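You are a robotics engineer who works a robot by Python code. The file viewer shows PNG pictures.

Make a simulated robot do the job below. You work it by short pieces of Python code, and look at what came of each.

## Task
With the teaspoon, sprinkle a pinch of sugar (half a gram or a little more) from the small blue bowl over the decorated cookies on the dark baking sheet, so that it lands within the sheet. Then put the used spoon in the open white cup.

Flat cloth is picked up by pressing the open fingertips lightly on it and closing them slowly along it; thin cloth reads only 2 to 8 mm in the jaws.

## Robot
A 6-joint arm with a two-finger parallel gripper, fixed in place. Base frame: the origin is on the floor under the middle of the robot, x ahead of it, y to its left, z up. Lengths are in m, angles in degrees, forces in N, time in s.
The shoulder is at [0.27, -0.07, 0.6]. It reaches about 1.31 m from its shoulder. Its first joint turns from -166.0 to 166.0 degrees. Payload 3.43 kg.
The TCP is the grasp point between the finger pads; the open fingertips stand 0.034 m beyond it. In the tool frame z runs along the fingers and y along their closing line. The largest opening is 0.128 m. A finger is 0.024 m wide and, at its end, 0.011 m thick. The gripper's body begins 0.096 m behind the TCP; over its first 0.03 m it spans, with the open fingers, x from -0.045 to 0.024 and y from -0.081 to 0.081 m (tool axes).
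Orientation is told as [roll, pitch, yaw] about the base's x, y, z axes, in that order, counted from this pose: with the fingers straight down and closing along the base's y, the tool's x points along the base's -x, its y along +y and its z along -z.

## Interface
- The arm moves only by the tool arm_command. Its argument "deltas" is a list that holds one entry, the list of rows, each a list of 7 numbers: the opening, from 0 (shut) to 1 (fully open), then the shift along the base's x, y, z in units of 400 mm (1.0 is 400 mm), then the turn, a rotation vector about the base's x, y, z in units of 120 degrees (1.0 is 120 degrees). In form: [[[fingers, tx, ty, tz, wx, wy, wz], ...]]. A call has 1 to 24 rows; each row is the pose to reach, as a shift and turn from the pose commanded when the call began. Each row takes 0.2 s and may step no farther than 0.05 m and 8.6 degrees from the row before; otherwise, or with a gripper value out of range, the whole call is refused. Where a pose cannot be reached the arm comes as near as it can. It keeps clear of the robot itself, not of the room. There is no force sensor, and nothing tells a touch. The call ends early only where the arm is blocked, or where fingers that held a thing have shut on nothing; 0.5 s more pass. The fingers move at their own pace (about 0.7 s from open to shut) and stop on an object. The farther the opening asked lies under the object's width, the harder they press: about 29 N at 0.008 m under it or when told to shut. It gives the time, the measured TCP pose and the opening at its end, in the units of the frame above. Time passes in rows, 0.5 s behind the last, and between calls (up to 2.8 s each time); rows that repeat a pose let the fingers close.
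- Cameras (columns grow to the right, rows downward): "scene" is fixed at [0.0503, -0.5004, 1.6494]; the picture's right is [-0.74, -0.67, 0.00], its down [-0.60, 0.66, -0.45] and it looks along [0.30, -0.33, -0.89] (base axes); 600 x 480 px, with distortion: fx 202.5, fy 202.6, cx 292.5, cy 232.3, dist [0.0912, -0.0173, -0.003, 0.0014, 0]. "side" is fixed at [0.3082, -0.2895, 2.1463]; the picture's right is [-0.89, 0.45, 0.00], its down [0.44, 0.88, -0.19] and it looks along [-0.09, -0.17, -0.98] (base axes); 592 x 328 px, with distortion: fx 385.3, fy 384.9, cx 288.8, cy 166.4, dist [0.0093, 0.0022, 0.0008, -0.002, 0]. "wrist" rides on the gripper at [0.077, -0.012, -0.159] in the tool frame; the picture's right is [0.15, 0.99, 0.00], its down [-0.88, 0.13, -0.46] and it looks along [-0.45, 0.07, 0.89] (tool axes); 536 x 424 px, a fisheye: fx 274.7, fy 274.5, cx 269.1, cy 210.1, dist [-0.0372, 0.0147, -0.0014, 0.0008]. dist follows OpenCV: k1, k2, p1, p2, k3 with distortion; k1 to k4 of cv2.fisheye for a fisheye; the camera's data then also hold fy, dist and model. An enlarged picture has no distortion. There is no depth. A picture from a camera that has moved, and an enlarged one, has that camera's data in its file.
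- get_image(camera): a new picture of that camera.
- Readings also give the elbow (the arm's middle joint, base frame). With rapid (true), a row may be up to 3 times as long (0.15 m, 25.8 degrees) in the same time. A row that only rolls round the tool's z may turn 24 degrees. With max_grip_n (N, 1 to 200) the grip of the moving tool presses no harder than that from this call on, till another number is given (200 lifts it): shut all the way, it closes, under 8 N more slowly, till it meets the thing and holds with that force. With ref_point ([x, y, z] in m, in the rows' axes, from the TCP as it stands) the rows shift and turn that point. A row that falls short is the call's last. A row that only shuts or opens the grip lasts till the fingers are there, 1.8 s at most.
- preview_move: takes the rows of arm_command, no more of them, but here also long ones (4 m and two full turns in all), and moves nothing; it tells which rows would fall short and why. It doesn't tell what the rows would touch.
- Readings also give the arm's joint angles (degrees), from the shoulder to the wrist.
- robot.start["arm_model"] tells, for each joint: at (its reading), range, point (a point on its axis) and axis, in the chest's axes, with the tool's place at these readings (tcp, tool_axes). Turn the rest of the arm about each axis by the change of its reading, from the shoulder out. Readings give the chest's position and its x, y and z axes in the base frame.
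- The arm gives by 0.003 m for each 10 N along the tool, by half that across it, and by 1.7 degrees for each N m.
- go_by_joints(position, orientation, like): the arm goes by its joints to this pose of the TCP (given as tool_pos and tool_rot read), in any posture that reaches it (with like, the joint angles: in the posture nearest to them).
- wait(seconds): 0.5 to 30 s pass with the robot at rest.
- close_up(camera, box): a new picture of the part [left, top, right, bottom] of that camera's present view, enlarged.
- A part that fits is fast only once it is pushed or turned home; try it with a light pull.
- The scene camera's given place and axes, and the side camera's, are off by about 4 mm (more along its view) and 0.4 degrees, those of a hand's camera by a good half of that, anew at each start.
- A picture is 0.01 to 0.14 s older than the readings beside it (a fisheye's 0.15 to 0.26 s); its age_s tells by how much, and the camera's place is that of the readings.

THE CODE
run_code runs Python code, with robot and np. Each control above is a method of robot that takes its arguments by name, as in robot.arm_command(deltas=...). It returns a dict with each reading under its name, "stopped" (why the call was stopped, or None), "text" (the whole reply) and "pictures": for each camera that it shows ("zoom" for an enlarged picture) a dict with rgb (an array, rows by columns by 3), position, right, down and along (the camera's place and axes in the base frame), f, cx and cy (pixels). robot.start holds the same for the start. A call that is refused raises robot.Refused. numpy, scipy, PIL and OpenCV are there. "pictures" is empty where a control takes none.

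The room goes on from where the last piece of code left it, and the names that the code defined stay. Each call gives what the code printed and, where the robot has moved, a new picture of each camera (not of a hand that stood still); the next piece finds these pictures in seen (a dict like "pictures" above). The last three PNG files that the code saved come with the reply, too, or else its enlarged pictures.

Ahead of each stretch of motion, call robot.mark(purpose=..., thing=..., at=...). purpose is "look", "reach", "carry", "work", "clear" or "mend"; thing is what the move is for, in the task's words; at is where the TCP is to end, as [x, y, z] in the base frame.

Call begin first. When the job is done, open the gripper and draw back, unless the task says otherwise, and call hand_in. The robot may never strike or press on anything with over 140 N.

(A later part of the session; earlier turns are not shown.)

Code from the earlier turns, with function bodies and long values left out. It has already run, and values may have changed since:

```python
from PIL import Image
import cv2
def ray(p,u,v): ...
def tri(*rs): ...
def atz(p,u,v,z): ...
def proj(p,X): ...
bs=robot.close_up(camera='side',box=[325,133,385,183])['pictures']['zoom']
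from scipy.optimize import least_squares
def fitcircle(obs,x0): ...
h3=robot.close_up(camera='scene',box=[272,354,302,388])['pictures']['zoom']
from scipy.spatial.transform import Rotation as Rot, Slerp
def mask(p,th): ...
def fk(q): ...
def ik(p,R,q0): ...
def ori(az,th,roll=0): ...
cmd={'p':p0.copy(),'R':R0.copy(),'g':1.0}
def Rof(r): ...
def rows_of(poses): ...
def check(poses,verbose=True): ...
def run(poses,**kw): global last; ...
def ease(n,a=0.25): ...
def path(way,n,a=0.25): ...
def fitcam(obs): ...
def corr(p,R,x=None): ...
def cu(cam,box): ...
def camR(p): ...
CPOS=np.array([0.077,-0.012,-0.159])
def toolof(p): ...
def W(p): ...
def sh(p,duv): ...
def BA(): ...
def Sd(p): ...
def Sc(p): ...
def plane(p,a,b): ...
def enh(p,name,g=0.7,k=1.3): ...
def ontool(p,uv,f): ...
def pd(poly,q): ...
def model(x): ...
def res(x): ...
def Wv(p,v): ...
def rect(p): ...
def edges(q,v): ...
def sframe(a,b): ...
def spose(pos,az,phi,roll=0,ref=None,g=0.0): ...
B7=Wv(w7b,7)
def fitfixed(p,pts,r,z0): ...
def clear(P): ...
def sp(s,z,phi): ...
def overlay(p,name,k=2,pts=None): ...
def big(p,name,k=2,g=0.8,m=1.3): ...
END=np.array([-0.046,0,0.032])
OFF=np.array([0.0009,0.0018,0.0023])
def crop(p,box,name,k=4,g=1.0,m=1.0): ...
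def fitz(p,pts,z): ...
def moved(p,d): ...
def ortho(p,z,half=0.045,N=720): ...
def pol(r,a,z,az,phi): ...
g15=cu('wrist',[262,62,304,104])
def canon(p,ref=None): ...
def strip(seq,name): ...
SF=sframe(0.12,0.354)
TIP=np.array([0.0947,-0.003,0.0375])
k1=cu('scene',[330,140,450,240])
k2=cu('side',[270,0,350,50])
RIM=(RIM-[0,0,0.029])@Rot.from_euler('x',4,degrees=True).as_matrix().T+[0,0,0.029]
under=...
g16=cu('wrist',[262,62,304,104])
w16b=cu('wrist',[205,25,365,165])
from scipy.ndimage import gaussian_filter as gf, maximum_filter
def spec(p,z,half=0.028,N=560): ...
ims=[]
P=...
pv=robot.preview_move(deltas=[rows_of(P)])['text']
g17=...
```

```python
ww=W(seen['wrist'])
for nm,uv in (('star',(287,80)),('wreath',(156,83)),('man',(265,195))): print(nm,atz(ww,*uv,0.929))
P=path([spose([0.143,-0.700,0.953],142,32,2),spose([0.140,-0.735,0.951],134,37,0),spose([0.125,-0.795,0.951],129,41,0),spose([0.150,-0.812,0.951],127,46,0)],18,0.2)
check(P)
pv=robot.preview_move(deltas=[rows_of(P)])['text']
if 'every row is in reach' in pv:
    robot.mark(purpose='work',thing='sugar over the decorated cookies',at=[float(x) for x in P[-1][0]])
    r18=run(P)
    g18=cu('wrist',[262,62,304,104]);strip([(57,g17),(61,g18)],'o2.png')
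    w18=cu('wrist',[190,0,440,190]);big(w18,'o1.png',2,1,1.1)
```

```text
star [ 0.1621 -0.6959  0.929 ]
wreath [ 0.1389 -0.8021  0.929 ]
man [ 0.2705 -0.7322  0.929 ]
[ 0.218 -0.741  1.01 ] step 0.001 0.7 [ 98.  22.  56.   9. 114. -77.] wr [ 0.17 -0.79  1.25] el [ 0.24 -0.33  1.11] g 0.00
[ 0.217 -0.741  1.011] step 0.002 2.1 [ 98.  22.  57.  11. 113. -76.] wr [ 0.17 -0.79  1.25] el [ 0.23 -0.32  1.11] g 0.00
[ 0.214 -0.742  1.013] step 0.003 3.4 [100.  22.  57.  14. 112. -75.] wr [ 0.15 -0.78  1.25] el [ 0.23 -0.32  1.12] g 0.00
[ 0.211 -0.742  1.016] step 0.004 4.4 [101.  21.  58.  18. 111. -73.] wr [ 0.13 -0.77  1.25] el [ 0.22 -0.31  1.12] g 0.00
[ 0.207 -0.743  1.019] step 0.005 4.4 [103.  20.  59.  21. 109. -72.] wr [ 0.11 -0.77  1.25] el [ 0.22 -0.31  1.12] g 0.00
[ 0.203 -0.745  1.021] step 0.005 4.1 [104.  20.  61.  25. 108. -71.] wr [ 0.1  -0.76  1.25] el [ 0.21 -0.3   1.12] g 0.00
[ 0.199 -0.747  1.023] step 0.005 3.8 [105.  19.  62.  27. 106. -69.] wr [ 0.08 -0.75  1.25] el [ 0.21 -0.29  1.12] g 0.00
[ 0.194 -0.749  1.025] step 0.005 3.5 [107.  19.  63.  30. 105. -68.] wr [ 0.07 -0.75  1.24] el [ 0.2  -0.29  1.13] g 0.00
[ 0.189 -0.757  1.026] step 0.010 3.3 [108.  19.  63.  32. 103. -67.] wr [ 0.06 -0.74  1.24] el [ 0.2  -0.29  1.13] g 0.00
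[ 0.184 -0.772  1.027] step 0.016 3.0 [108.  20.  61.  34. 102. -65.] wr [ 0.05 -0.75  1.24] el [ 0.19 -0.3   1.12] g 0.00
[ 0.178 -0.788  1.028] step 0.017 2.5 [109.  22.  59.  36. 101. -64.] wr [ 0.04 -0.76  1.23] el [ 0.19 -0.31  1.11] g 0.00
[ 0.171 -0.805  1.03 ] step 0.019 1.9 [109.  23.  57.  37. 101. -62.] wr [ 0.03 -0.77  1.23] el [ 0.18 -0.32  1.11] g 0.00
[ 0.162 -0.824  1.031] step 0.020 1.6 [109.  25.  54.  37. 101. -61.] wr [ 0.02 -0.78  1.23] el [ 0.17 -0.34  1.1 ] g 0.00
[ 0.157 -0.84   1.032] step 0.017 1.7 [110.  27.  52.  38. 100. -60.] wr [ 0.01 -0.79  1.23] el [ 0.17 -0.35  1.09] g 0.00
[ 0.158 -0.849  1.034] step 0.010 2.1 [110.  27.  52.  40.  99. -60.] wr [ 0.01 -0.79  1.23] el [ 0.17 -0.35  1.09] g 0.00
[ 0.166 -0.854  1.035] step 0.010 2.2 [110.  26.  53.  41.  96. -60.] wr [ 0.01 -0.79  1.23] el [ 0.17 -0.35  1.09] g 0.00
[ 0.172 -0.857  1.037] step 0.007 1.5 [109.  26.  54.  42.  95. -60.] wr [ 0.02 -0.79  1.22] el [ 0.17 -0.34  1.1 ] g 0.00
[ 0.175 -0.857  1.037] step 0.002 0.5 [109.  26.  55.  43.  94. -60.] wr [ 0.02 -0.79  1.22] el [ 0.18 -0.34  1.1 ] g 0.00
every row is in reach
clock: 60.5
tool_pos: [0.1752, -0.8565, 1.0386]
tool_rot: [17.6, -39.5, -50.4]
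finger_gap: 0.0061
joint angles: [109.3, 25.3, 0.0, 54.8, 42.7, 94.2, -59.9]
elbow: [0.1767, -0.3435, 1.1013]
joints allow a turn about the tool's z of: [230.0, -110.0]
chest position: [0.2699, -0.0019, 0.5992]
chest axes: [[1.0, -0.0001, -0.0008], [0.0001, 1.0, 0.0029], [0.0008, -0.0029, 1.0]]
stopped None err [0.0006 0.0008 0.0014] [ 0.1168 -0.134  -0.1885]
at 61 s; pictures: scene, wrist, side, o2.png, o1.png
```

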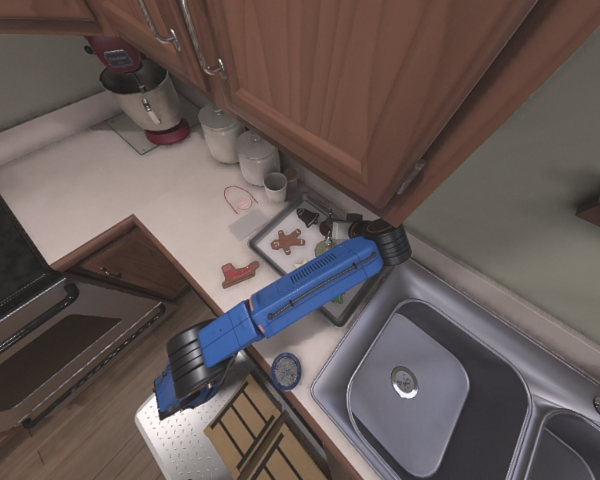

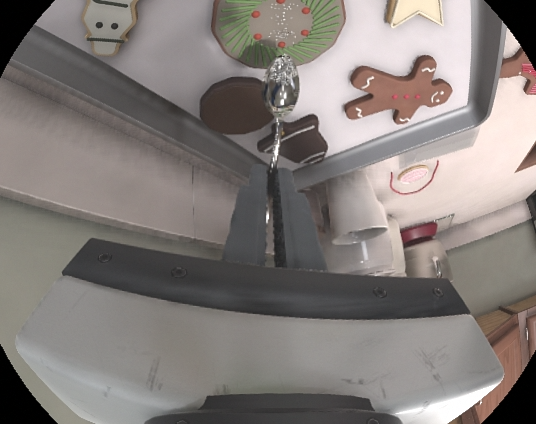

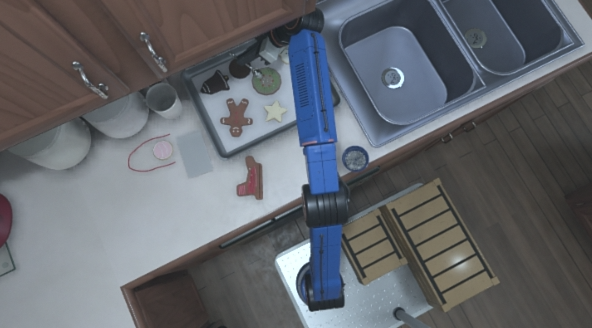

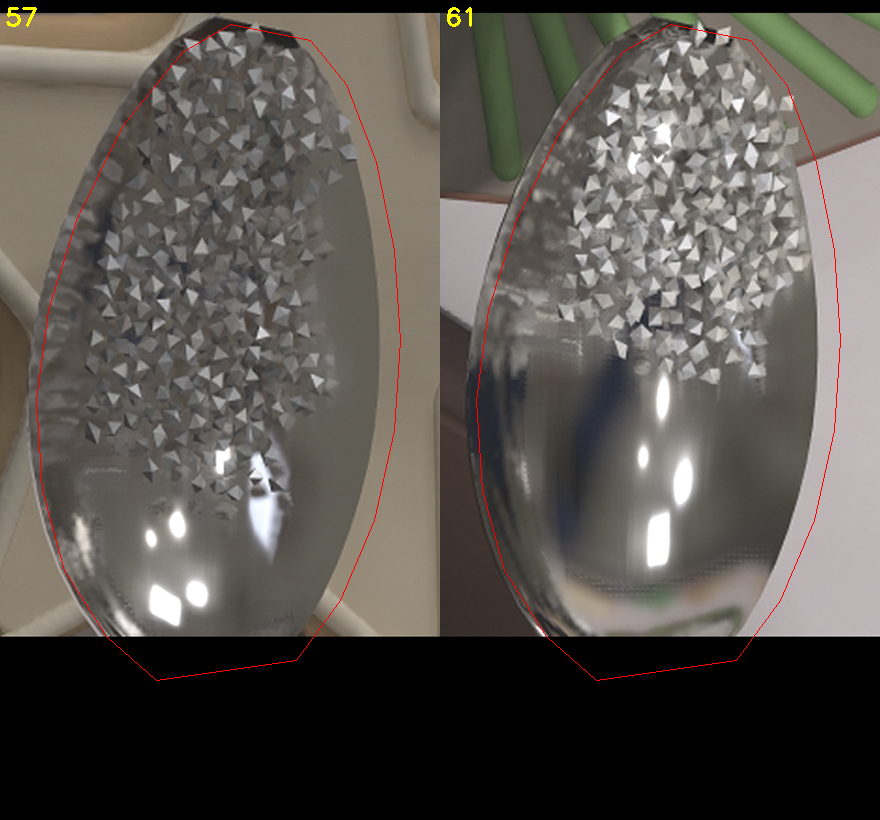

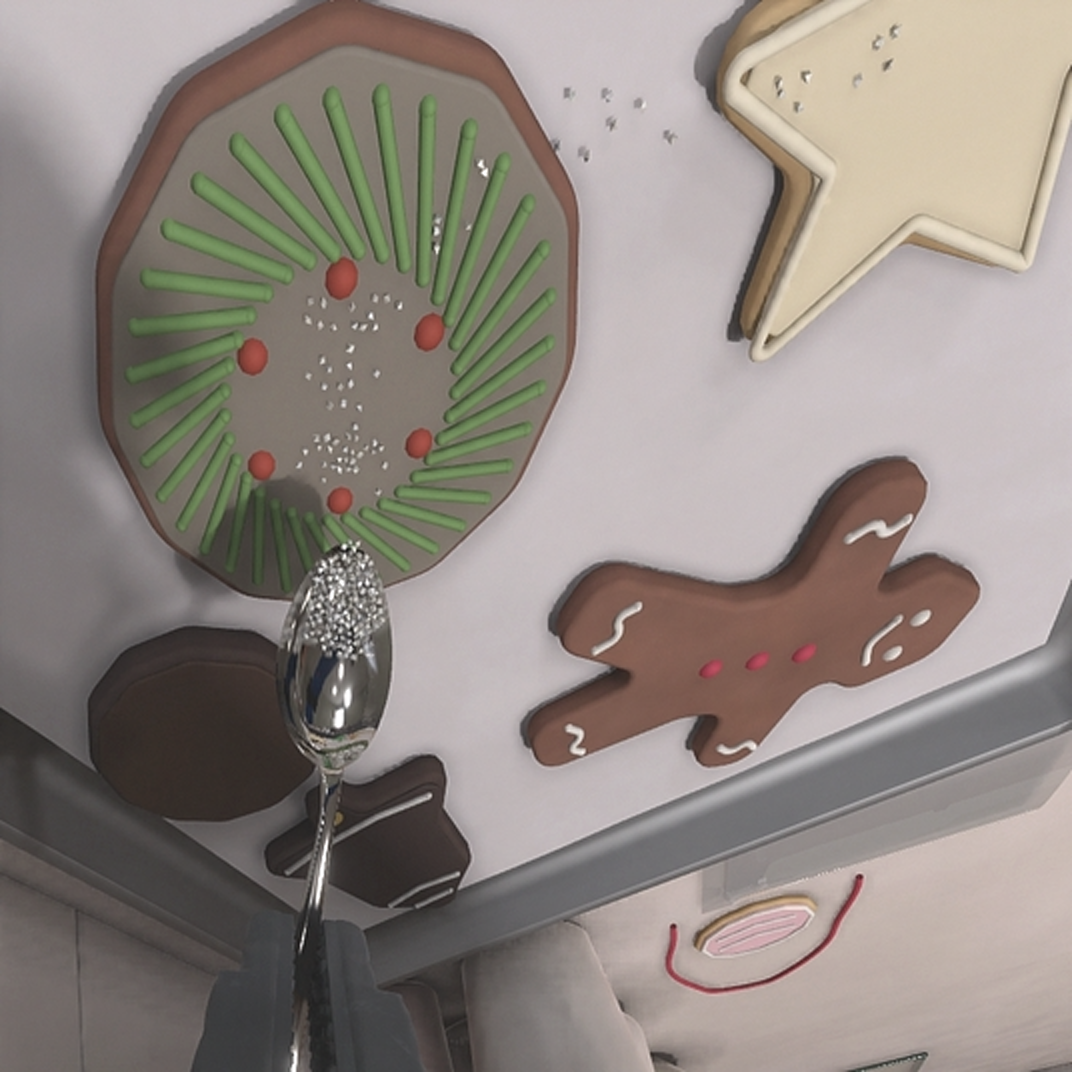

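```python
for uv in ((605,610),(570,735),(710,668),(805,652),(915,630)): print(atz(W(w18),uv[0]/2,uv[1]/2,0.929))
w18c=cu('wrist',[315,165,420,280])
P=path([spose([0.222,-0.775,0.951],127,47.5,0),spose([0.262,-0.752,0.951],127,53,2),spose([0.285,-0.725,0.951],127,62,5),spose([0.293,-0.712,0.953],127,76,10)],20,0.2)
check(P)
pv=robot.preview_move(deltas=[rows_of(P)])['text']
if 'every row is in reach' in pv:
    robot.mark(purpose='work',thing='sugar over the decorated cookies',at=[float(x) for x in P[-1][0]])
    r19=run(P)
    g19=cu('wrist',[262,62,304,104]);strip([(61,g18),(65,g19)],'o2.png')
    sc19=cu('scene',[262,220,352,290]);big(sc19,'o1.png',2,1,1.3)
    w19=cu('wrist',[170,0,420,240]);big(w19,'o3.png',2,1,1.1)
```

```text
[ 0.2302 -0.7667  0.929 ]
[ 0.2764 -0.7882  0.929 ]
[ 0.2768 -0.7433  0.929 ]
[ 0.2912 -0.7165  0.929 ]
[ 0.306  -0.6858  0.929 ]
[ 0.177 -0.856  1.037] step 0.002 0.0 [109.  25.  55.  43.  94. -60.] wr [ 0.02 -0.79  1.22] el [ 0.18 -0.34  1.1 ] g 0.00
[ 0.183 -0.854  1.037] step 0.007 0.0 [109.  25.  56.  42.  93. -60.] wr [ 0.03 -0.78  1.22] el [ 0.18 -0.34  1.1 ] g 0.00
[ 0.193 -0.849  1.037] step 0.011 0.1 [108.  24.  58.  42.  92. -60.] wr [ 0.04 -0.78  1.22] el [ 0.19 -0.33  1.11] g 0.00
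[ 0.206 -0.842  1.037] step 0.015 0.2 [107.  22.  60.  42.  91. -60.] wr [ 0.05 -0.77  1.22] el [ 0.19 -0.32  1.11] g 0.00
[ 0.221 -0.834  1.038] step 0.017 0.3 [106.  21.  63.  43.  90. -60.] wr [ 0.06 -0.76  1.22] el [ 0.2  -0.3   1.12] g 0.00
[ 0.235 -0.826  1.038] step 0.016 0.4 [106.  19.  65.  43.  88. -60.] wr [ 0.08 -0.75  1.22] el [ 0.21 -0.29  1.13] g 0.00
[ 0.247 -0.817  1.039] step 0.015 0.5 [105.  18.  67.  43.  87. -61.] wr [ 0.09 -0.74  1.22] el [ 0.21 -0.28  1.13] g 0.00
[ 0.26  -0.808  1.04 ] step 0.016 1.3 [104.  16.  70.  44.  85. -61.] wr [ 0.1  -0.73  1.22] el [ 0.22 -0.26  1.14] g 0.00
[ 0.272 -0.798  1.041] step 0.015 2.1 [104.  14.  74.  45.  82. -63.] wr [ 0.11 -0.71  1.21] el [ 0.23 -0.24  1.15] g 0.00
[ 0.28  -0.788  1.043] step 0.013 2.3 [104.  11.  77.  47.  79. -64.] wr [ 0.12 -0.7   1.21] el [ 0.23 -0.22  1.15] g 0.00
[ 0.286 -0.777  1.044] step 0.013 2.3 [104.   9.  80.  49.  77. -66.] wr [ 0.12 -0.68  1.21] el [ 0.24 -0.2   1.16] g 0.00
[ 0.292 -0.765  1.046] step 0.013 2.6 [104.   7.  84.  51.  74. -68.] wr [ 0.13 -0.66  1.2 ] el [ 0.24 -0.18  1.16] g 0.00
[ 0.295 -0.754  1.047] step 0.012 2.8 [104.   5.  87.  53.  72. -71.] wr [ 0.13 -0.64  1.19] el [ 0.25 -0.16  1.17] g 0.00
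[ 0.295 -0.744  1.048] step 0.010 3.0 [105.   3.  90.  56.  70. -73.] wr [ 0.13 -0.62  1.18] el [ 0.25 -0.15  1.17] g 0.00
[ 0.295 -0.735  1.049] step 0.009 3.1 [105.   2.  93.  59.  68. -76.] wr [ 0.12 -0.6   1.18] el [ 0.25 -0.13  1.17] g 0.00
[ 0.295 -0.727  1.051] step 0.008 3.3 [106.   0.  96.  63.  66. -80.] wr [ 0.12 -0.58  1.17] el [ 0.26 -0.11  1.17] g 0.00
[ 0.293 -0.721  1.052] step 0.007 3.1 [107.  -1.  99.  66.  65. -83.] wr [ 0.12 -0.57  1.16] el [ 0.26 -0.1   1.17] g 0.00
[ 0.292 -0.716  1.052] step 0.004 2.3 [107.  -2. 100.  69.  64. -85.] wr [ 0.12 -0.56  1.15] el [ 0.26 -0.09  1.17] g 0.00
[ 0.291 -0.714  1.052] step 0.003 1.4 [107.  -3. 101.  71.  63. -87.] wr [ 0.12 -0.55  1.14] el [ 0.26 -0.09  1.17] g 0.00
[ 0.29  -0.713  1.053] step 0.001 0.5 [107.  -3. 102.  71.  63. -87.] wr [ 0.12 -0.55  1.14] el [ 0.26 -0.09  1.17] g 0.00
every row is in reach
clock: 68.5
tool_pos: [0.2915, -0.7125, 1.0528]
tool_rot: [6.4, -68.9, -50.0]
finger_gap: 0.0061
joint angles: [107.5, -3.0, 0.0, 101.6, 71.1, 63.0, -86.9]
elbow: [0.2681, -0.0833, 1.1718]
joints allow a turn about the tool's z of: [260.0, -80.0]
chest position: [0.27, -0.0011, 0.5991]
chest axes: [[1.0, 0.0, -0.001], [0.0, 1.0, 0.0016], [0.001, -0.0016, 1.0]]
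stopped None err [0.0013 0.0009 0.0002] [ 0.251   0.1974 -0.1053]
at 70 s; pictures: scene, wrist, side, o2.png, o1.png, o3.png
```

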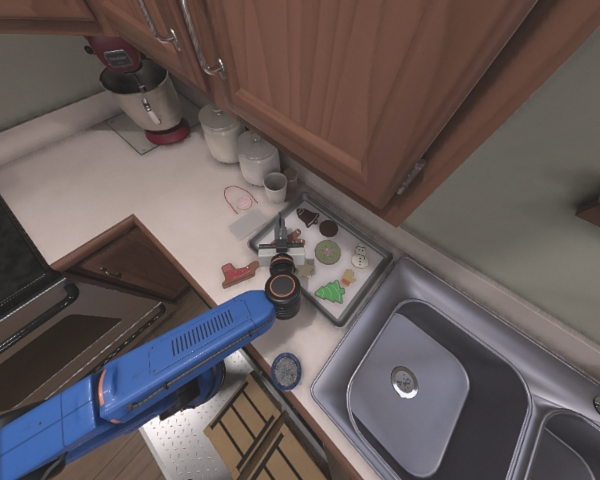

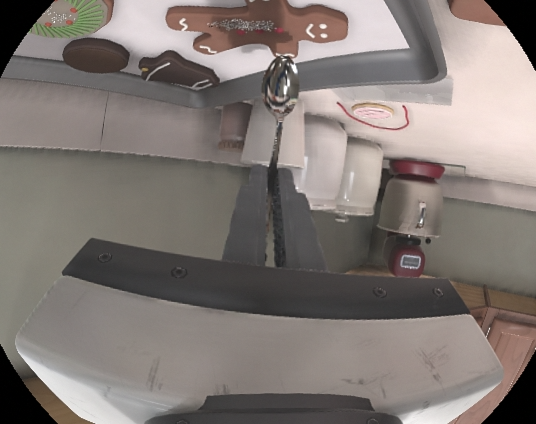

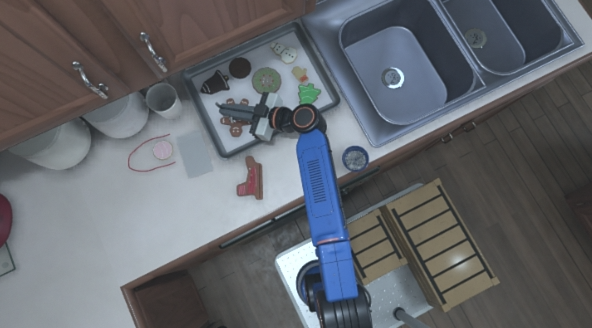

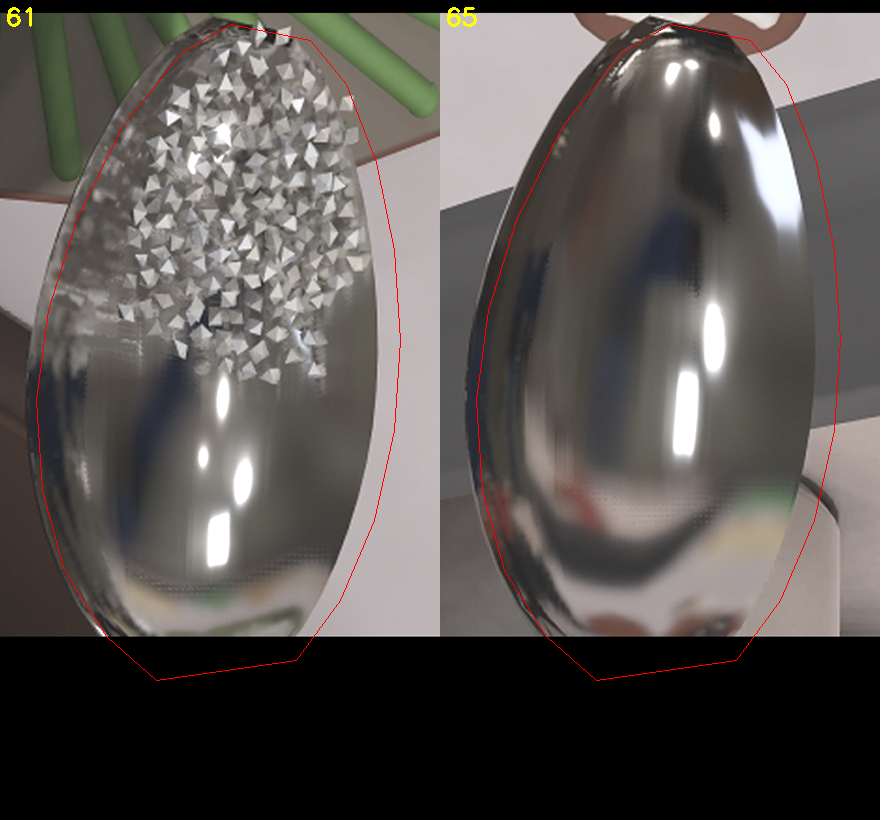

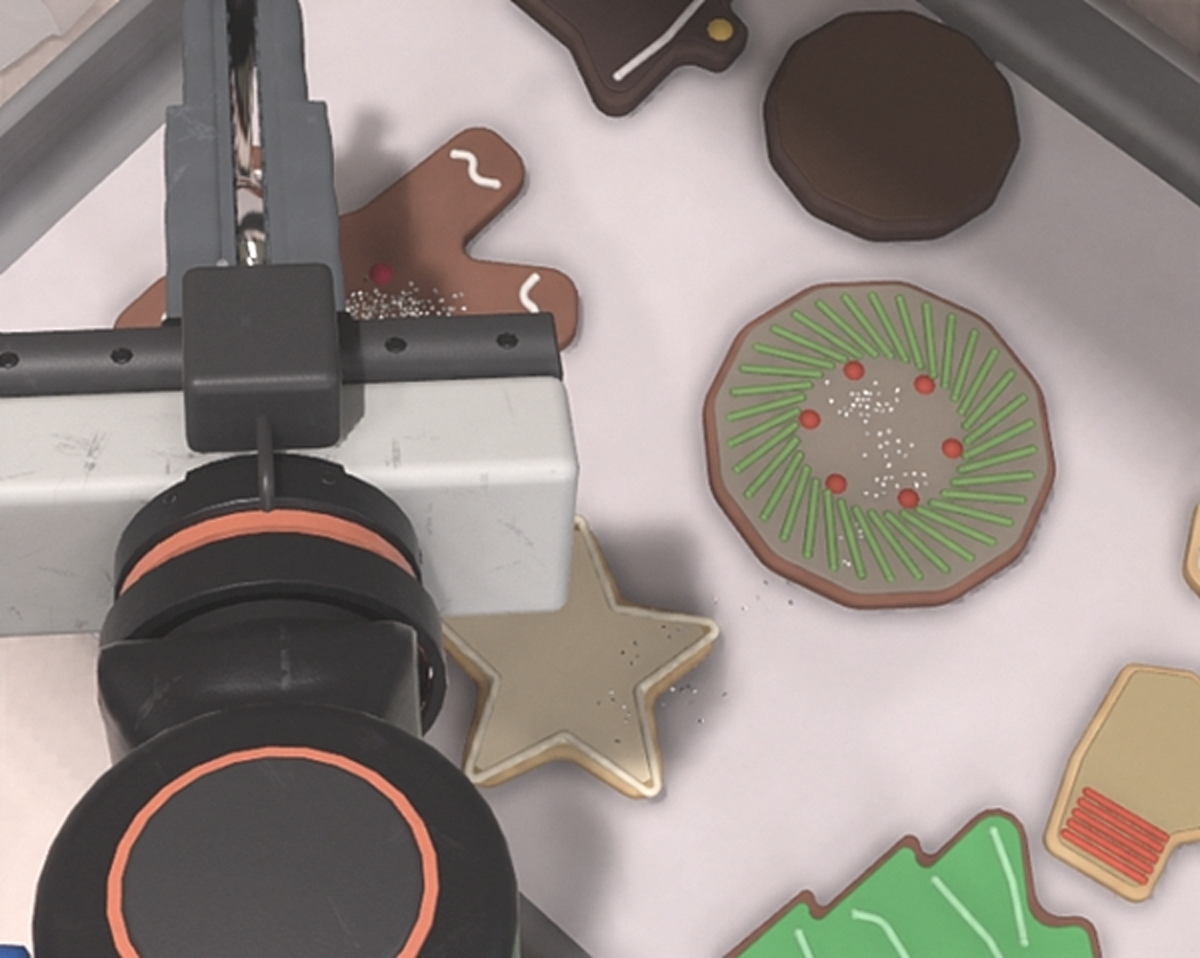

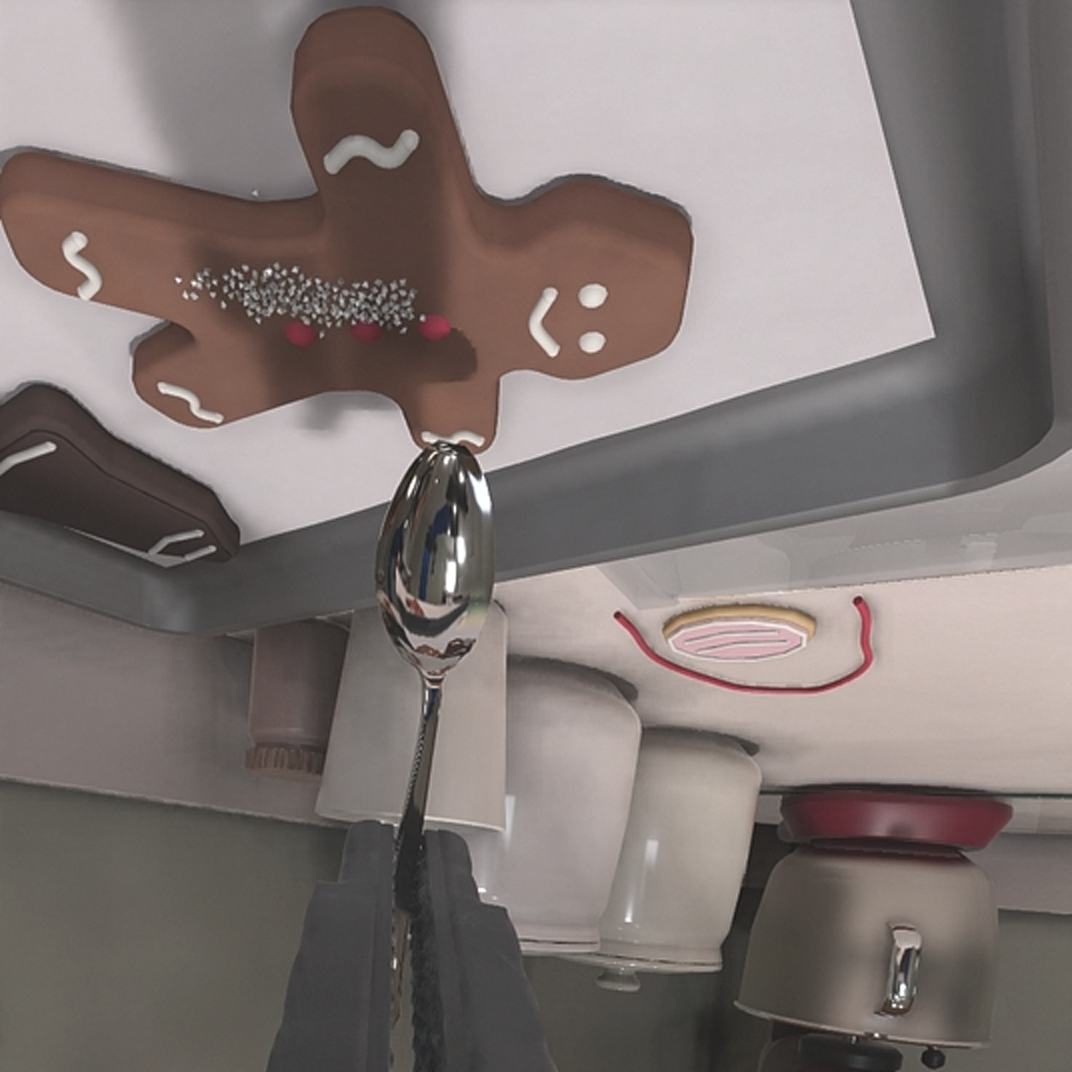

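```python
cs2=cu('side',[135,75,190,125]);cc2=cu('scene',[252,163,302,208]);wg=cu('wrist',[200,5,280,45])
CC=np.array([0.4642,-0.8622,0])
def circ(r,z): return [CC+[r*np.cos(a),r*np.sin(a),z] for a in np.linspace(0,6.283,25)]
def ov(p,sets,k=2):
    im=cv2.resize(np.clip(255*1.4*(p['rgb']/255.)**0.8,0,255).astype(np.uint8),None,fx=k,fy=k,interpolation=cv2.INTER_CUBIC)
    for pts,col in sets:
        for u,v in proj(p,pts): cv2.circle(im,(int((u+.5)*k),int((v+.5)*k)),2,col,-1)
    return im
Image.fromarray(ov(Sd(cs2),[(circ(0.0479,1.018),(255,0,0)),(circ(0.035,0.915),(0,255,0)),(circ(0.032,0.922),(0,0,255))])).save('o.png')
Image.fromarray(ov(Sc(cc2),[(circ(0.0479,1.018),(255,0,0)),(circ(0.035,0.915),(0,255,0))],1)).save('o1.png')
crop(wg,(0,160,536,380),'o2.png',3,1,1.5)
```

```text
at 73 s; pictures: o.png, o1.png, o2.png
```

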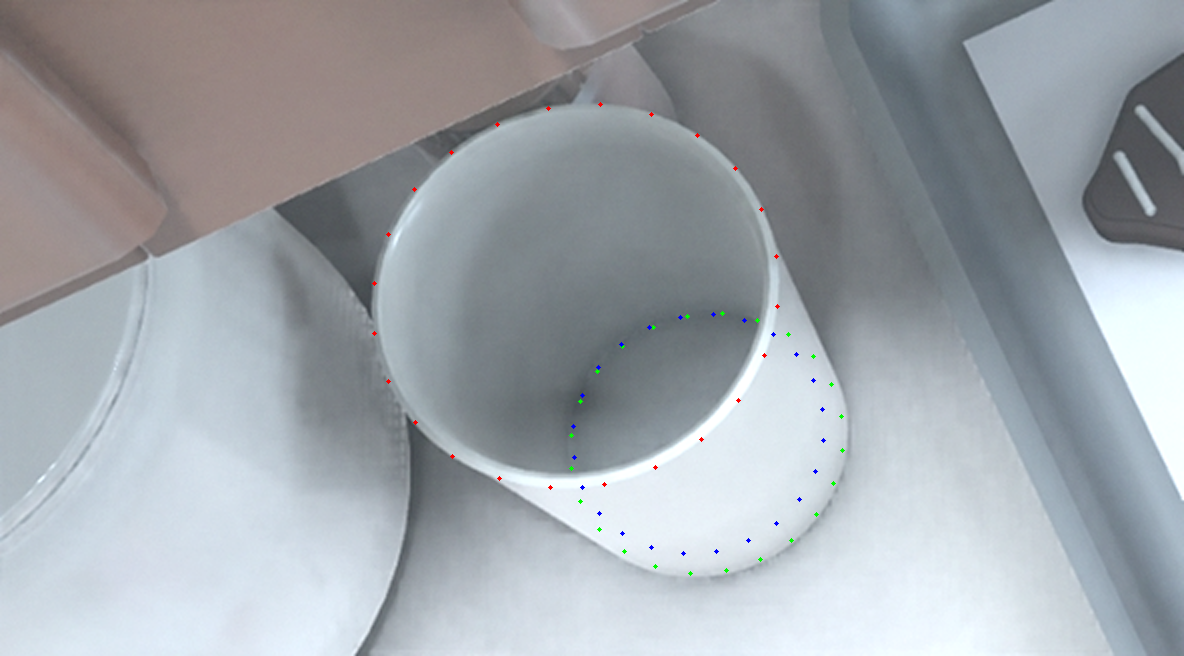

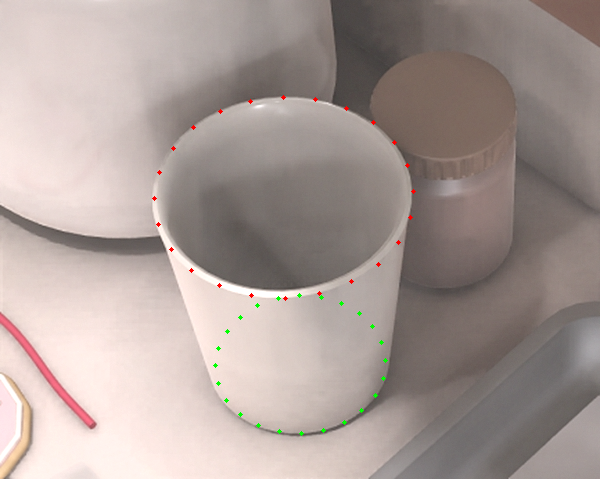

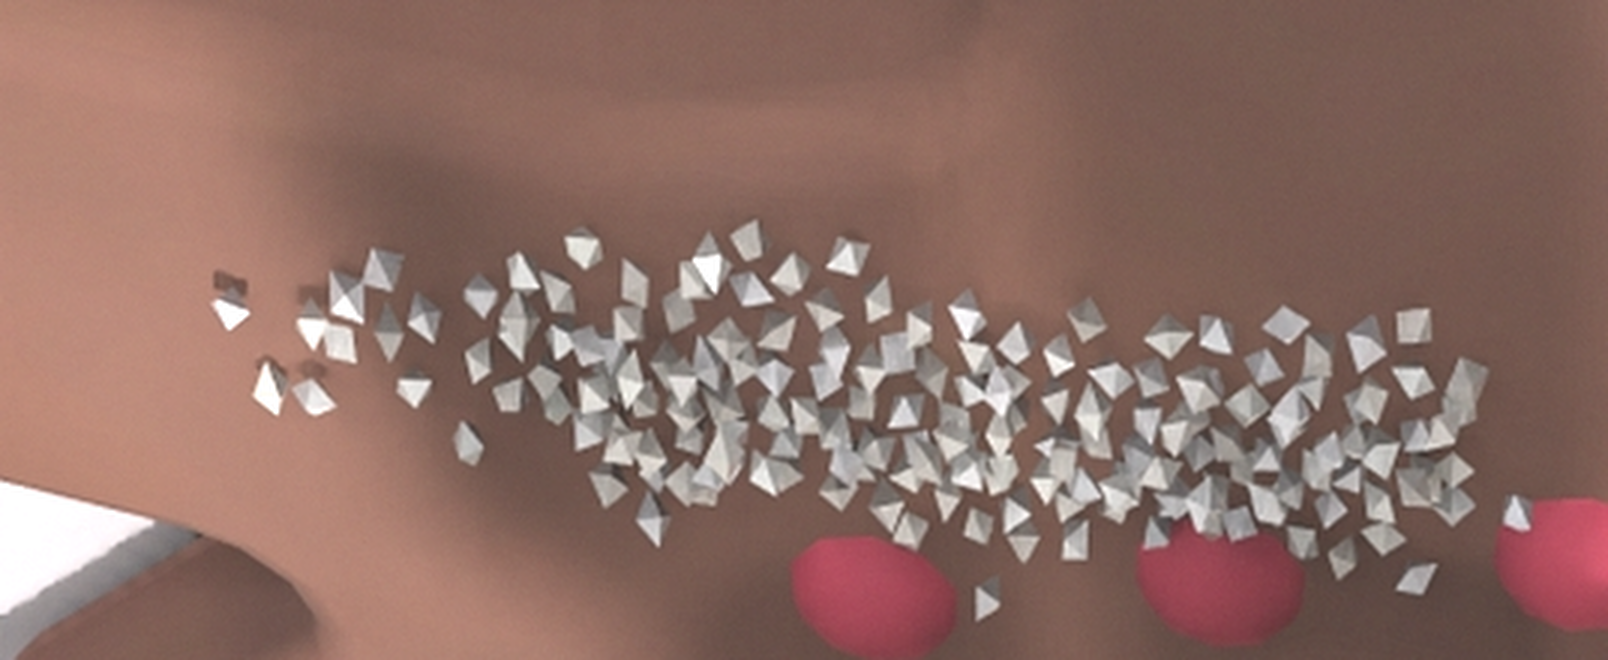

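```python
AZ=125;h=np.array([np.cos(np.radians(AZ)),np.sin(np.radians(AZ)),0]);n=np.array([-h[1],h[0],0])
P=path([spose([0.325,-0.738,1.012],126,76,14),spose([0.405,-0.808,1.045],125,76,18),spose(CC+0.010*h+[0,0,1.036],AZ,76,20)],11,0.3)
check(P)
for p,R,_ in P: t=p+OFF+R@TIP;print(round(np.linalg.norm((t-CC)[:2]),3),round(t[2],3),end='; ')
pv=robot.preview_move(deltas=[rows_of(P)])['text']
if 'every row is in reach' in pv:
    robot.mark(purpose='carry',thing='teaspoon',at=[float(x) for x in spose(CC+0.018*h+[0,0,0.925],AZ,67,20)[0]])
    r20=run(P)
    w20=cu('wrist',[170,0,400,200]);cs3=cu('side',[120,65,215,135]);cc3=cu('scene',[240,145,315,215])
```

```text
[ 0.292 -0.715  1.058] step 0.005 0.4 [107.  -3. 101.  71.  62. -87.] wr [ 0.12 -0.55  1.15] el [ 0.26 -0.09  1.17] g 0.00
[ 0.298 -0.719  1.072] step 0.016 1.1 [106.  -3. 100.  70.  61. -84.] wr [ 0.13 -0.55  1.16] el [ 0.27 -0.08  1.17] g 0.00
[ 0.309 -0.727  1.094] step 0.026 1.7 [104.  -3.  97.  68.  58. -80.] wr [ 0.15 -0.56  1.18] el [ 0.27 -0.08  1.17] g 0.00
[ 0.326 -0.74   1.113] step 0.029 2.0 [101.  -3.  95.  66.  55. -76.] wr [ 0.17 -0.56  1.2 ] el [ 0.27 -0.08  1.17] g 0.00
[ 0.348 -0.758  1.128] step 0.032 1.7 [ 98.  -2.  92.  63.  51. -71.] wr [ 0.2  -0.58  1.22] el [ 0.27 -0.09  1.17] g 0.00
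[ 0.373 -0.78   1.139] step 0.035 1.5 [ 94.  -0.  89.  60.  47. -67.] wr [ 0.23 -0.6   1.23] el [ 0.27 -0.11  1.17] g 0.00
[ 0.399 -0.802  1.144] step 0.035 1.3 [ 91.   1.  86.  56.  44. -62.] wr [ 0.26 -0.61  1.23] el [ 0.27 -0.13  1.17] g 0.00
[ 0.424 -0.823  1.144] step 0.033 1.1 [ 88.   3.  84.  53.  40. -59.] wr [ 0.29 -0.63  1.23] el [ 0.27 -0.15  1.17] g 0.00
[ 0.444 -0.84   1.14 ] step 0.026 0.7 [ 86.   5.  83.  51.  38. -56.] wr [ 0.31 -0.65  1.23] el [ 0.28 -0.16  1.17] g 0.00
[ 0.456 -0.85   1.137] step 0.016 0.4 [ 85.   6.  82.  50.  37. -55.] wr [ 0.32 -0.66  1.23] el [ 0.28 -0.17  1.16] g 0.00
[ 0.46  -0.853  1.136] step 0.005 0.1 [ 84.   6.  82.  50.  36. -55.] wr [ 0.33 -0.66  1.22] el [ 0.28 -0.18  1.16] g 0.00
every row is in reach
0.226 0.958; 0.219 0.973; 0.205 0.994; 0.184 1.014; 0.155 1.028; 0.122 1.039; 0.088 1.045; 0.055 1.044; 0.03 1.041; 0.015 1.037; 0.01 1.036; clock: 78.8
tool_pos: [0.4589, -0.8519, 1.1379]
tool_rot: [-0.3, -68.9, -55.4]
finger_gap: 0.0061
joint angles: [84.7, 5.9, 0.0, 81.6, 49.3, 36.9, -54.3]
elbow: [0.2783, -0.172, 1.1652]
joints allow a turn about the tool's z of: [220.0, -110.0]
chest position: [0.2701, -0.0014, 0.5991]
chest axes: [[1.0, 0.0, -0.0012], [0.0, 1.0, 0.0022], [0.0012, -0.0022, 1.0]]
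stopped None err [-0.0006  0.0009  0.0024] [ 0.2385  0.1079 -0.0648]
at 79 s; pictures: scene, wrist, side, 165_zoom.png, 166_zoom.png, 167_zoom.png
```

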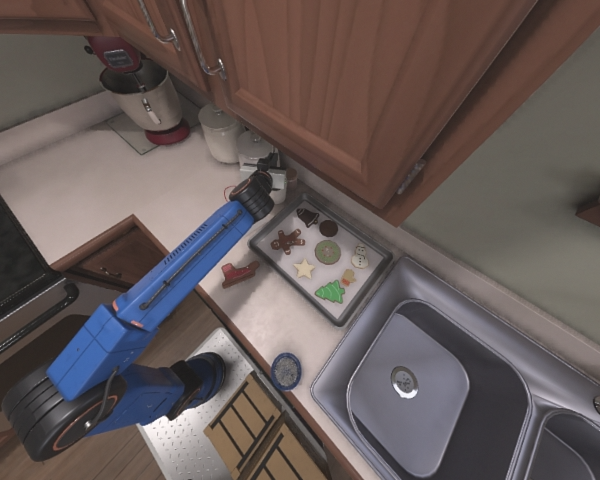

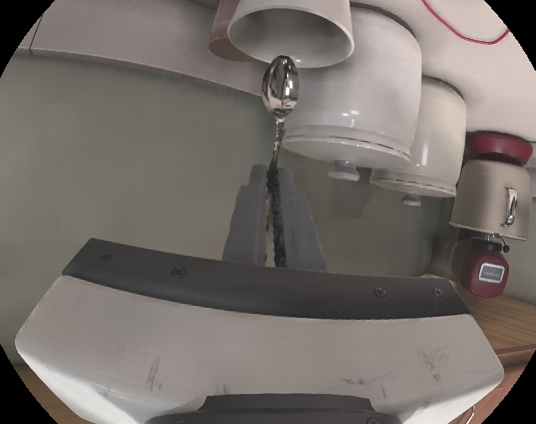

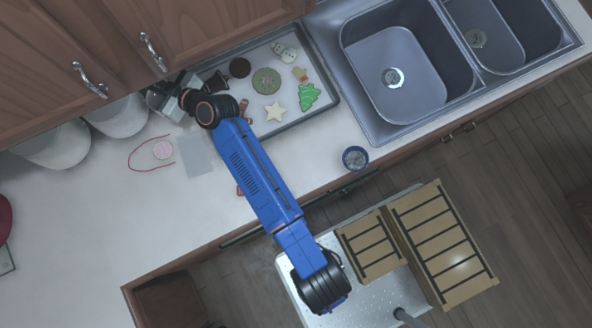

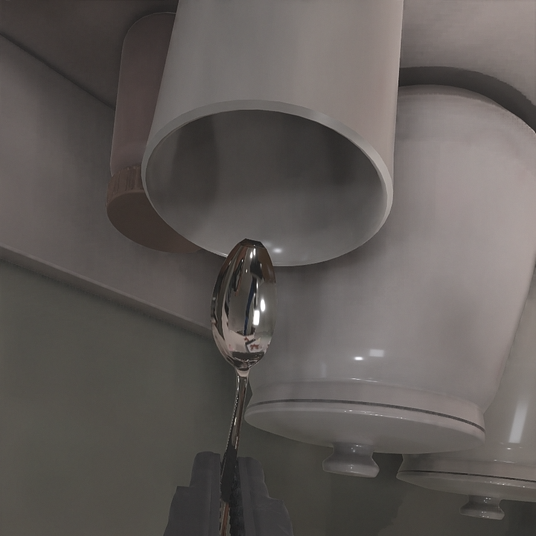

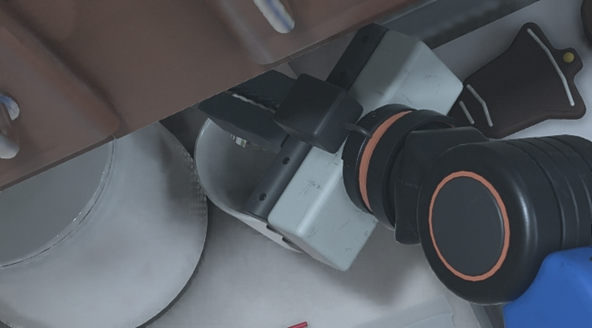

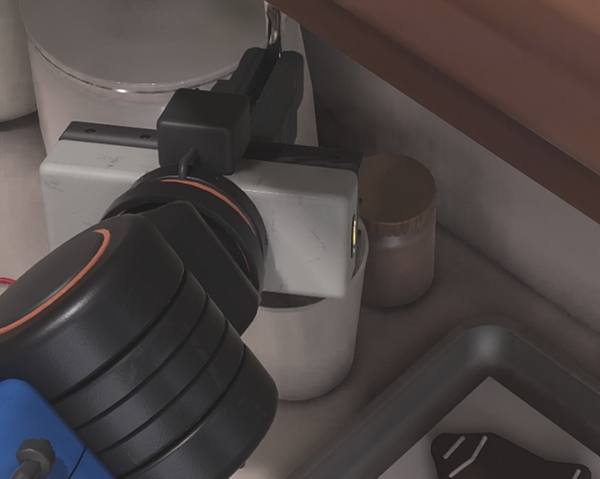

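```python
pts=[(141,172),(155,137),(190,109),(240,99),(300,106),(350,128),(383,163),(393,198),(375,236),(330,261),(290,266),(195,246),(160,215)]
f=lambda x:[np.hypot(*(atz(W(w20),u,v,x[2])[:2]-x[:2]))-0.0479 for u,v in pts]
s=least_squares(f,[0.46,-0.86,1.018]);print(s.x,np.round(s.fun,4))
can=fitcircle([(W(w20),[(244,417),(270,433),(320,446),(400,454),(460,450),(486,440)]),(Sc(cc3),[(22,15),(50,60),(110,85),(160,86),(225,72)])],[0.6,-0.9,1.08,0.07]);print('canister lid',can)
P=path([spose(CC+0.012*h+[0,0,0.975],AZ,74,20),spose(CC+0.019*h+[0,0,0.9245],AZ,67,20)],10,0.35)
check(P)
cupp=np.array([np.interp(np.linspace(0,3,300),range(4),v) for v in ([0,0.032,0.045,0.048],[0.921,0.921,1.018,1.018])]).T
def cclear(P,gap):
    F=[np.array([x,y*(gap/2+(0.011 if z>0.005 else 0.02)),z]) for x in (-0.012,0.012) for y in (-1,1) for z in np.linspace(-0.09,0.034,32)]
    for p,R,_ in P:
        o=[]
        for S_ in (F,under[:-3]+[END]):
            X=p+OFF+np.array(S_)@R.T;rz=np.c_[np.hypot(*(X[:,:2]-CC[:2]).T),X[:,2]];o.append(np.linalg.norm(rz[:,None]-cupp[None],axis=2).min().round(4))
        e=p+OFF+R@END;print(o,'end',e.round(3),'to canister',(np.linalg.norm(e[:2]-can[0][:2])).round(3),'cam z',(p+R@CPOS)[2].round(3))
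cclear(P,0.02)
```

```text
[ 0.4645 -0.8588  1.0187] [-0.0003 -0.0003  0.0008  0.0007  0.0003 -0.     -0.0007 -0.0005 -0.0001
  0.0007 -0.      0.0009 -0.0014]
canister lid (array([ 0.6055, -0.9059,  1.0864,  0.0769]), array([ 0.0054, -0.0107,  0.0068,  0.0038, -0.0102,  0.0075, -0.0008,
        0.0002, -0.0005, -0.0018,  0.0002]))
[ 0.46  -0.853  1.133] step 0.003 0.0 [ 84.   6.  82.  50.  36. -55.] wr [ 0.33 -0.66  1.22] el [ 0.28 -0.18  1.16] g 0.00
[ 0.46  -0.853  1.124] step 0.008 0.1 [ 84.   6.  83.  51.  35. -56.] wr [ 0.33 -0.66  1.21] el [ 0.28 -0.17  1.16] g 0.00
[ 0.46  -0.853  1.111] step 0.014 0.3 [ 84.   6.  85.  52.  35. -58.] wr [ 0.33 -0.66  1.2 ] el [ 0.28 -0.17  1.16] g 0.00
[ 0.46  -0.854  1.093] step 0.018 0.7 [ 84.   6.  87.  53.  34. -59.] wr [ 0.33 -0.66  1.19] el [ 0.28 -0.17  1.16] g 0.00
[ 0.46  -0.854  1.075] step 0.018 0.9 [ 84.   6.  88.  53.  33. -61.] wr [ 0.33 -0.66  1.17] el [ 0.28 -0.18  1.16] g 0.00
[ 0.461 -0.855  1.058] step 0.017 1.4 [ 84.   7.  89.  53.  33. -60.] wr [ 0.33 -0.67  1.16] el [ 0.28 -0.18  1.16] g 0.00
[ 0.462 -0.856  1.043] step 0.016 2.1 [ 84.   7.  89.  50.  33. -58.] wr [ 0.34 -0.67  1.15] el [ 0.28 -0.18  1.16] g 0.00
[ 0.463 -0.857  1.032] step 0.011 1.9 [ 84.   8.  89.  47.  34. -56.] wr [ 0.34 -0.67  1.15] el [ 0.28 -0.19  1.16] g 0.00
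[ 0.463 -0.858  1.025] step 0.007 1.2 [ 83.   8.  89.  45.  35. -55.] wr [ 0.34 -0.68  1.15] el [ 0.28 -0.19  1.16] g 0.00
[ 0.463 -0.859  1.023] step 0.002 0.4 [ 83.   8.  89.  45.  35. -54.] wr [ 0.34 -0.68  1.15] el [ 0.28 -0.19  1.16] g 0.00
every row is in reach
[np.float64(0.095), np.float64(0.037)] end [ 0.487 -0.889  1.167] to canister 0.12 cam z 1.117
[np.float64(0.0867), np.float64(0.0334)] end [ 0.487 -0.889  1.158] to canister 0.12 cam z 1.109
[np.float64(0.0732), np.float64(0.0299)] end [ 0.487 -0.89   1.144] to canister 0.12 cam z 1.097
[np.float64(0.0556), np.float64(0.0271)] end [ 0.487 -0.89   1.126] to canister 0.119 cam z 1.081
[np.float64(0.0385), np.float64(0.0241)] end [ 0.488 -0.891  1.108] to canister 0.118 cam z 1.066
[np.float64(0.0234), np.float64(0.0209)] end [ 0.489 -0.893  1.089] to canister 0.117 cam z 1.053
[np.float64(0.0149), np.float64(0.0173)] end [ 0.491 -0.895  1.072] to canister 0.115 cam z 1.044
[np.float64(0.0112), np.float64(0.0114)] end [ 0.492 -0.897  1.059] to canister 0.114 cam z 1.039
[np.float64(0.0066), np.float64(0.0052)] end [ 0.493 -0.898  1.052] to canister 0.113 cam z 1.036
[np.float64(0.0057), np.float64(0.0031)] end [ 0.493 -0.898  1.049] to canister 0.113 cam z 1.035
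at 82 s; pictures: scene, wrist, side
```

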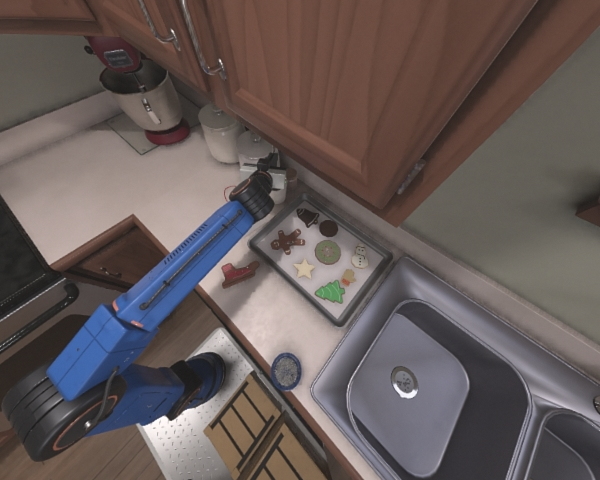

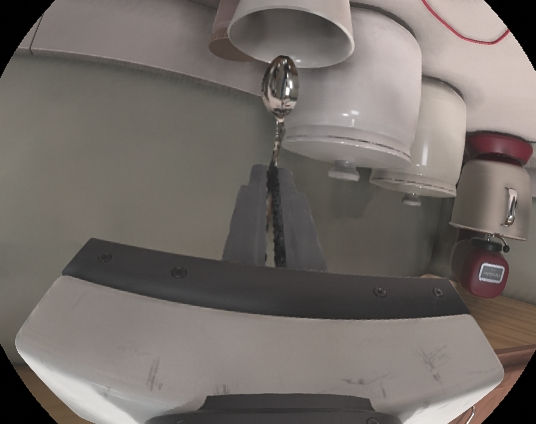

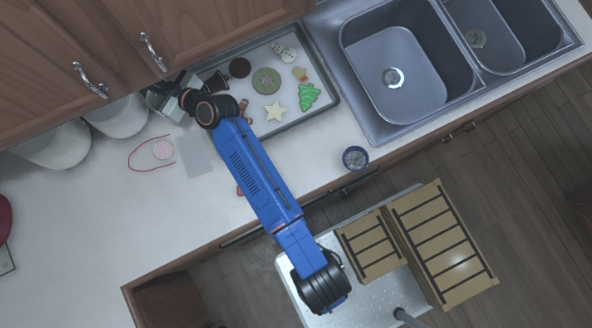

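```python
CC=np.array([0.4644,-0.860,0])
P=path([spose(CC+0.012*h+[0,0,0.975],AZ,74.5,20),spose(CC+0.020*h+[0,0,0.9235],AZ,69,20)],10,0.4)
cclear(P[-3:],0.02);check(P,False)
robot.mark(purpose='carry',thing='teaspoon',at=[float(x) for x in P[-1][0]])
r21=run(P)
w21=cu('wrist',[180,60,370,230]);cs4=cu('side',[125,70,205,130]);cc4=cu('scene',[247,155,307,210])
```

```text
[np.float64(0.0095), np.float64(0.0106)] end [ 0.49  -0.891  1.06 ] to canister 0.117 cam z 1.033
[np.float64(0.0051), np.float64(0.0043)] end [ 0.49  -0.892  1.053] to canister 0.116 cam z 1.03
[np.float64(0.0034), np.float64(0.0022)] end [ 0.49  -0.892  1.05 ] to canister 0.116 cam z 1.029
every row is in reach
clock: 87.5
tool_pos: [0.4624, -0.8514, 1.0231]
tool_rot: [-0.5, -62.0, -55.2]
finger_gap: 0.0061
joint angles: [83.7, 6.6, 0.0, 91.0, 49.0, 33.3, -58.1]
elbow: [0.284, -0.178, 1.1645]
joints allow a turn about the tool's z of: [230.0, -110.0]
chest position: [0.2701, -0.0014, 0.5991]
chest axes: [[1.0, 0.0, -0.0012], [0.0, 1.0, 0.0022], [0.0012, -0.0022, 1.0]]
stopped None err [0.0013 0.0012 0.0007] [ 0.1258  0.095  -0.0497]
at 88 s; pictures: scene, wrist, side, 173_zoom.png, 174_zoom.png, 175_zoom.png
```

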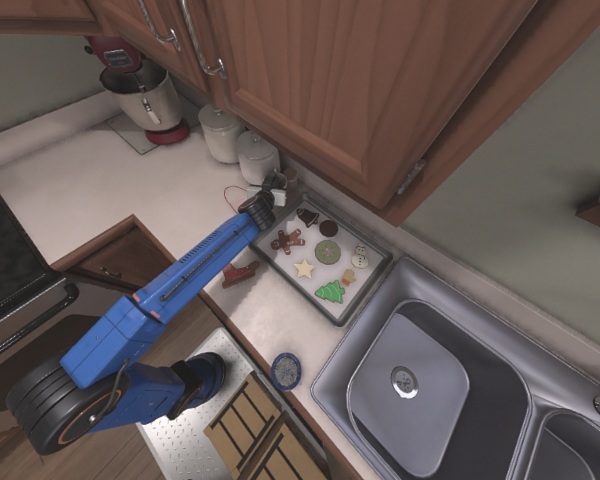

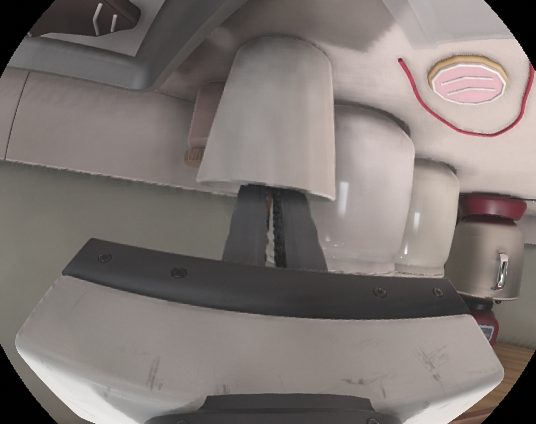

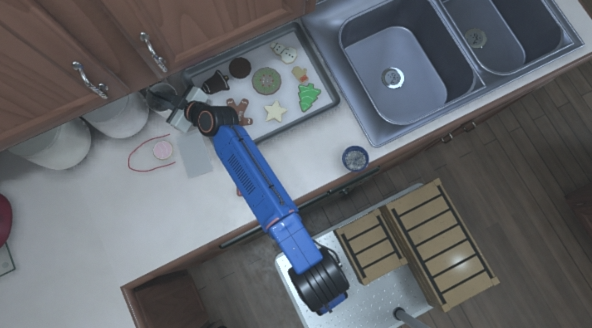

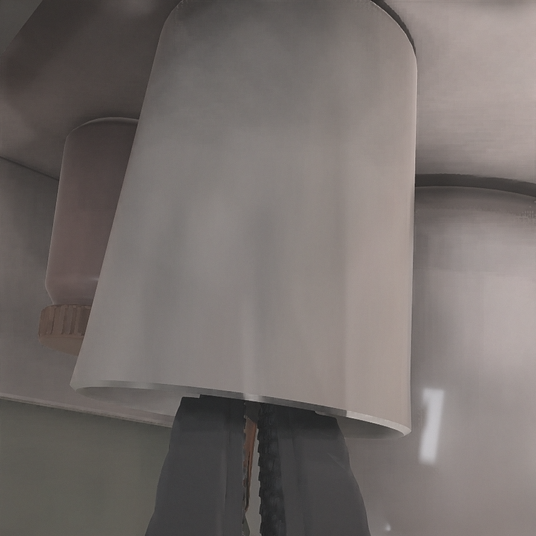

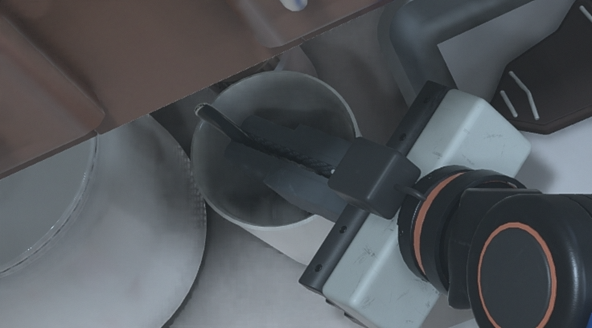

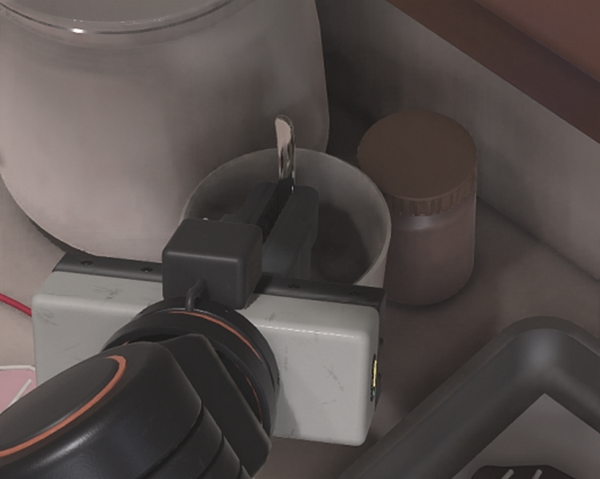

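```python
pend=cmd['p']+0.17*np.array([-0.25,0.97,0])+[0,0,0.10]
robot.mark(purpose='clear',thing='teaspoon',at=[float(x) for x in pend])
r22=run([(cmd['p'],cmd['R'],0.14)])
cs5=cu('side',[125,70,205,130]);cc5=cu('scene',[247,155,307,210])
```

```text
clock: 88.7
tool_pos: [0.4618, -0.8507, 1.0234]
tool_rot: [-0.5, -62.0, -55.2]
finger_gap: 0.0183
joint angles: [83.7, 6.5, 0.0, 90.9, 48.8, 33.4, -57.9]
elbow: [0.284, -0.178, 1.1645]
joints allow a turn about the tool's z of: [230.0, -110.0]
chest position: [0.2701, -0.0014, 0.5991]
chest axes: [[1.0, 0.0, -0.0012], [0.0, 1.0, 0.0022], [0.0012, -0.0022, 1.0]]
stopped None err [0.0007 0.0019 0.001 ] [ 0.1258  0.095  -0.0497]
at 89 s; pictures: scene, wrist, side, 178_zoom.png, 179_zoom.png
```

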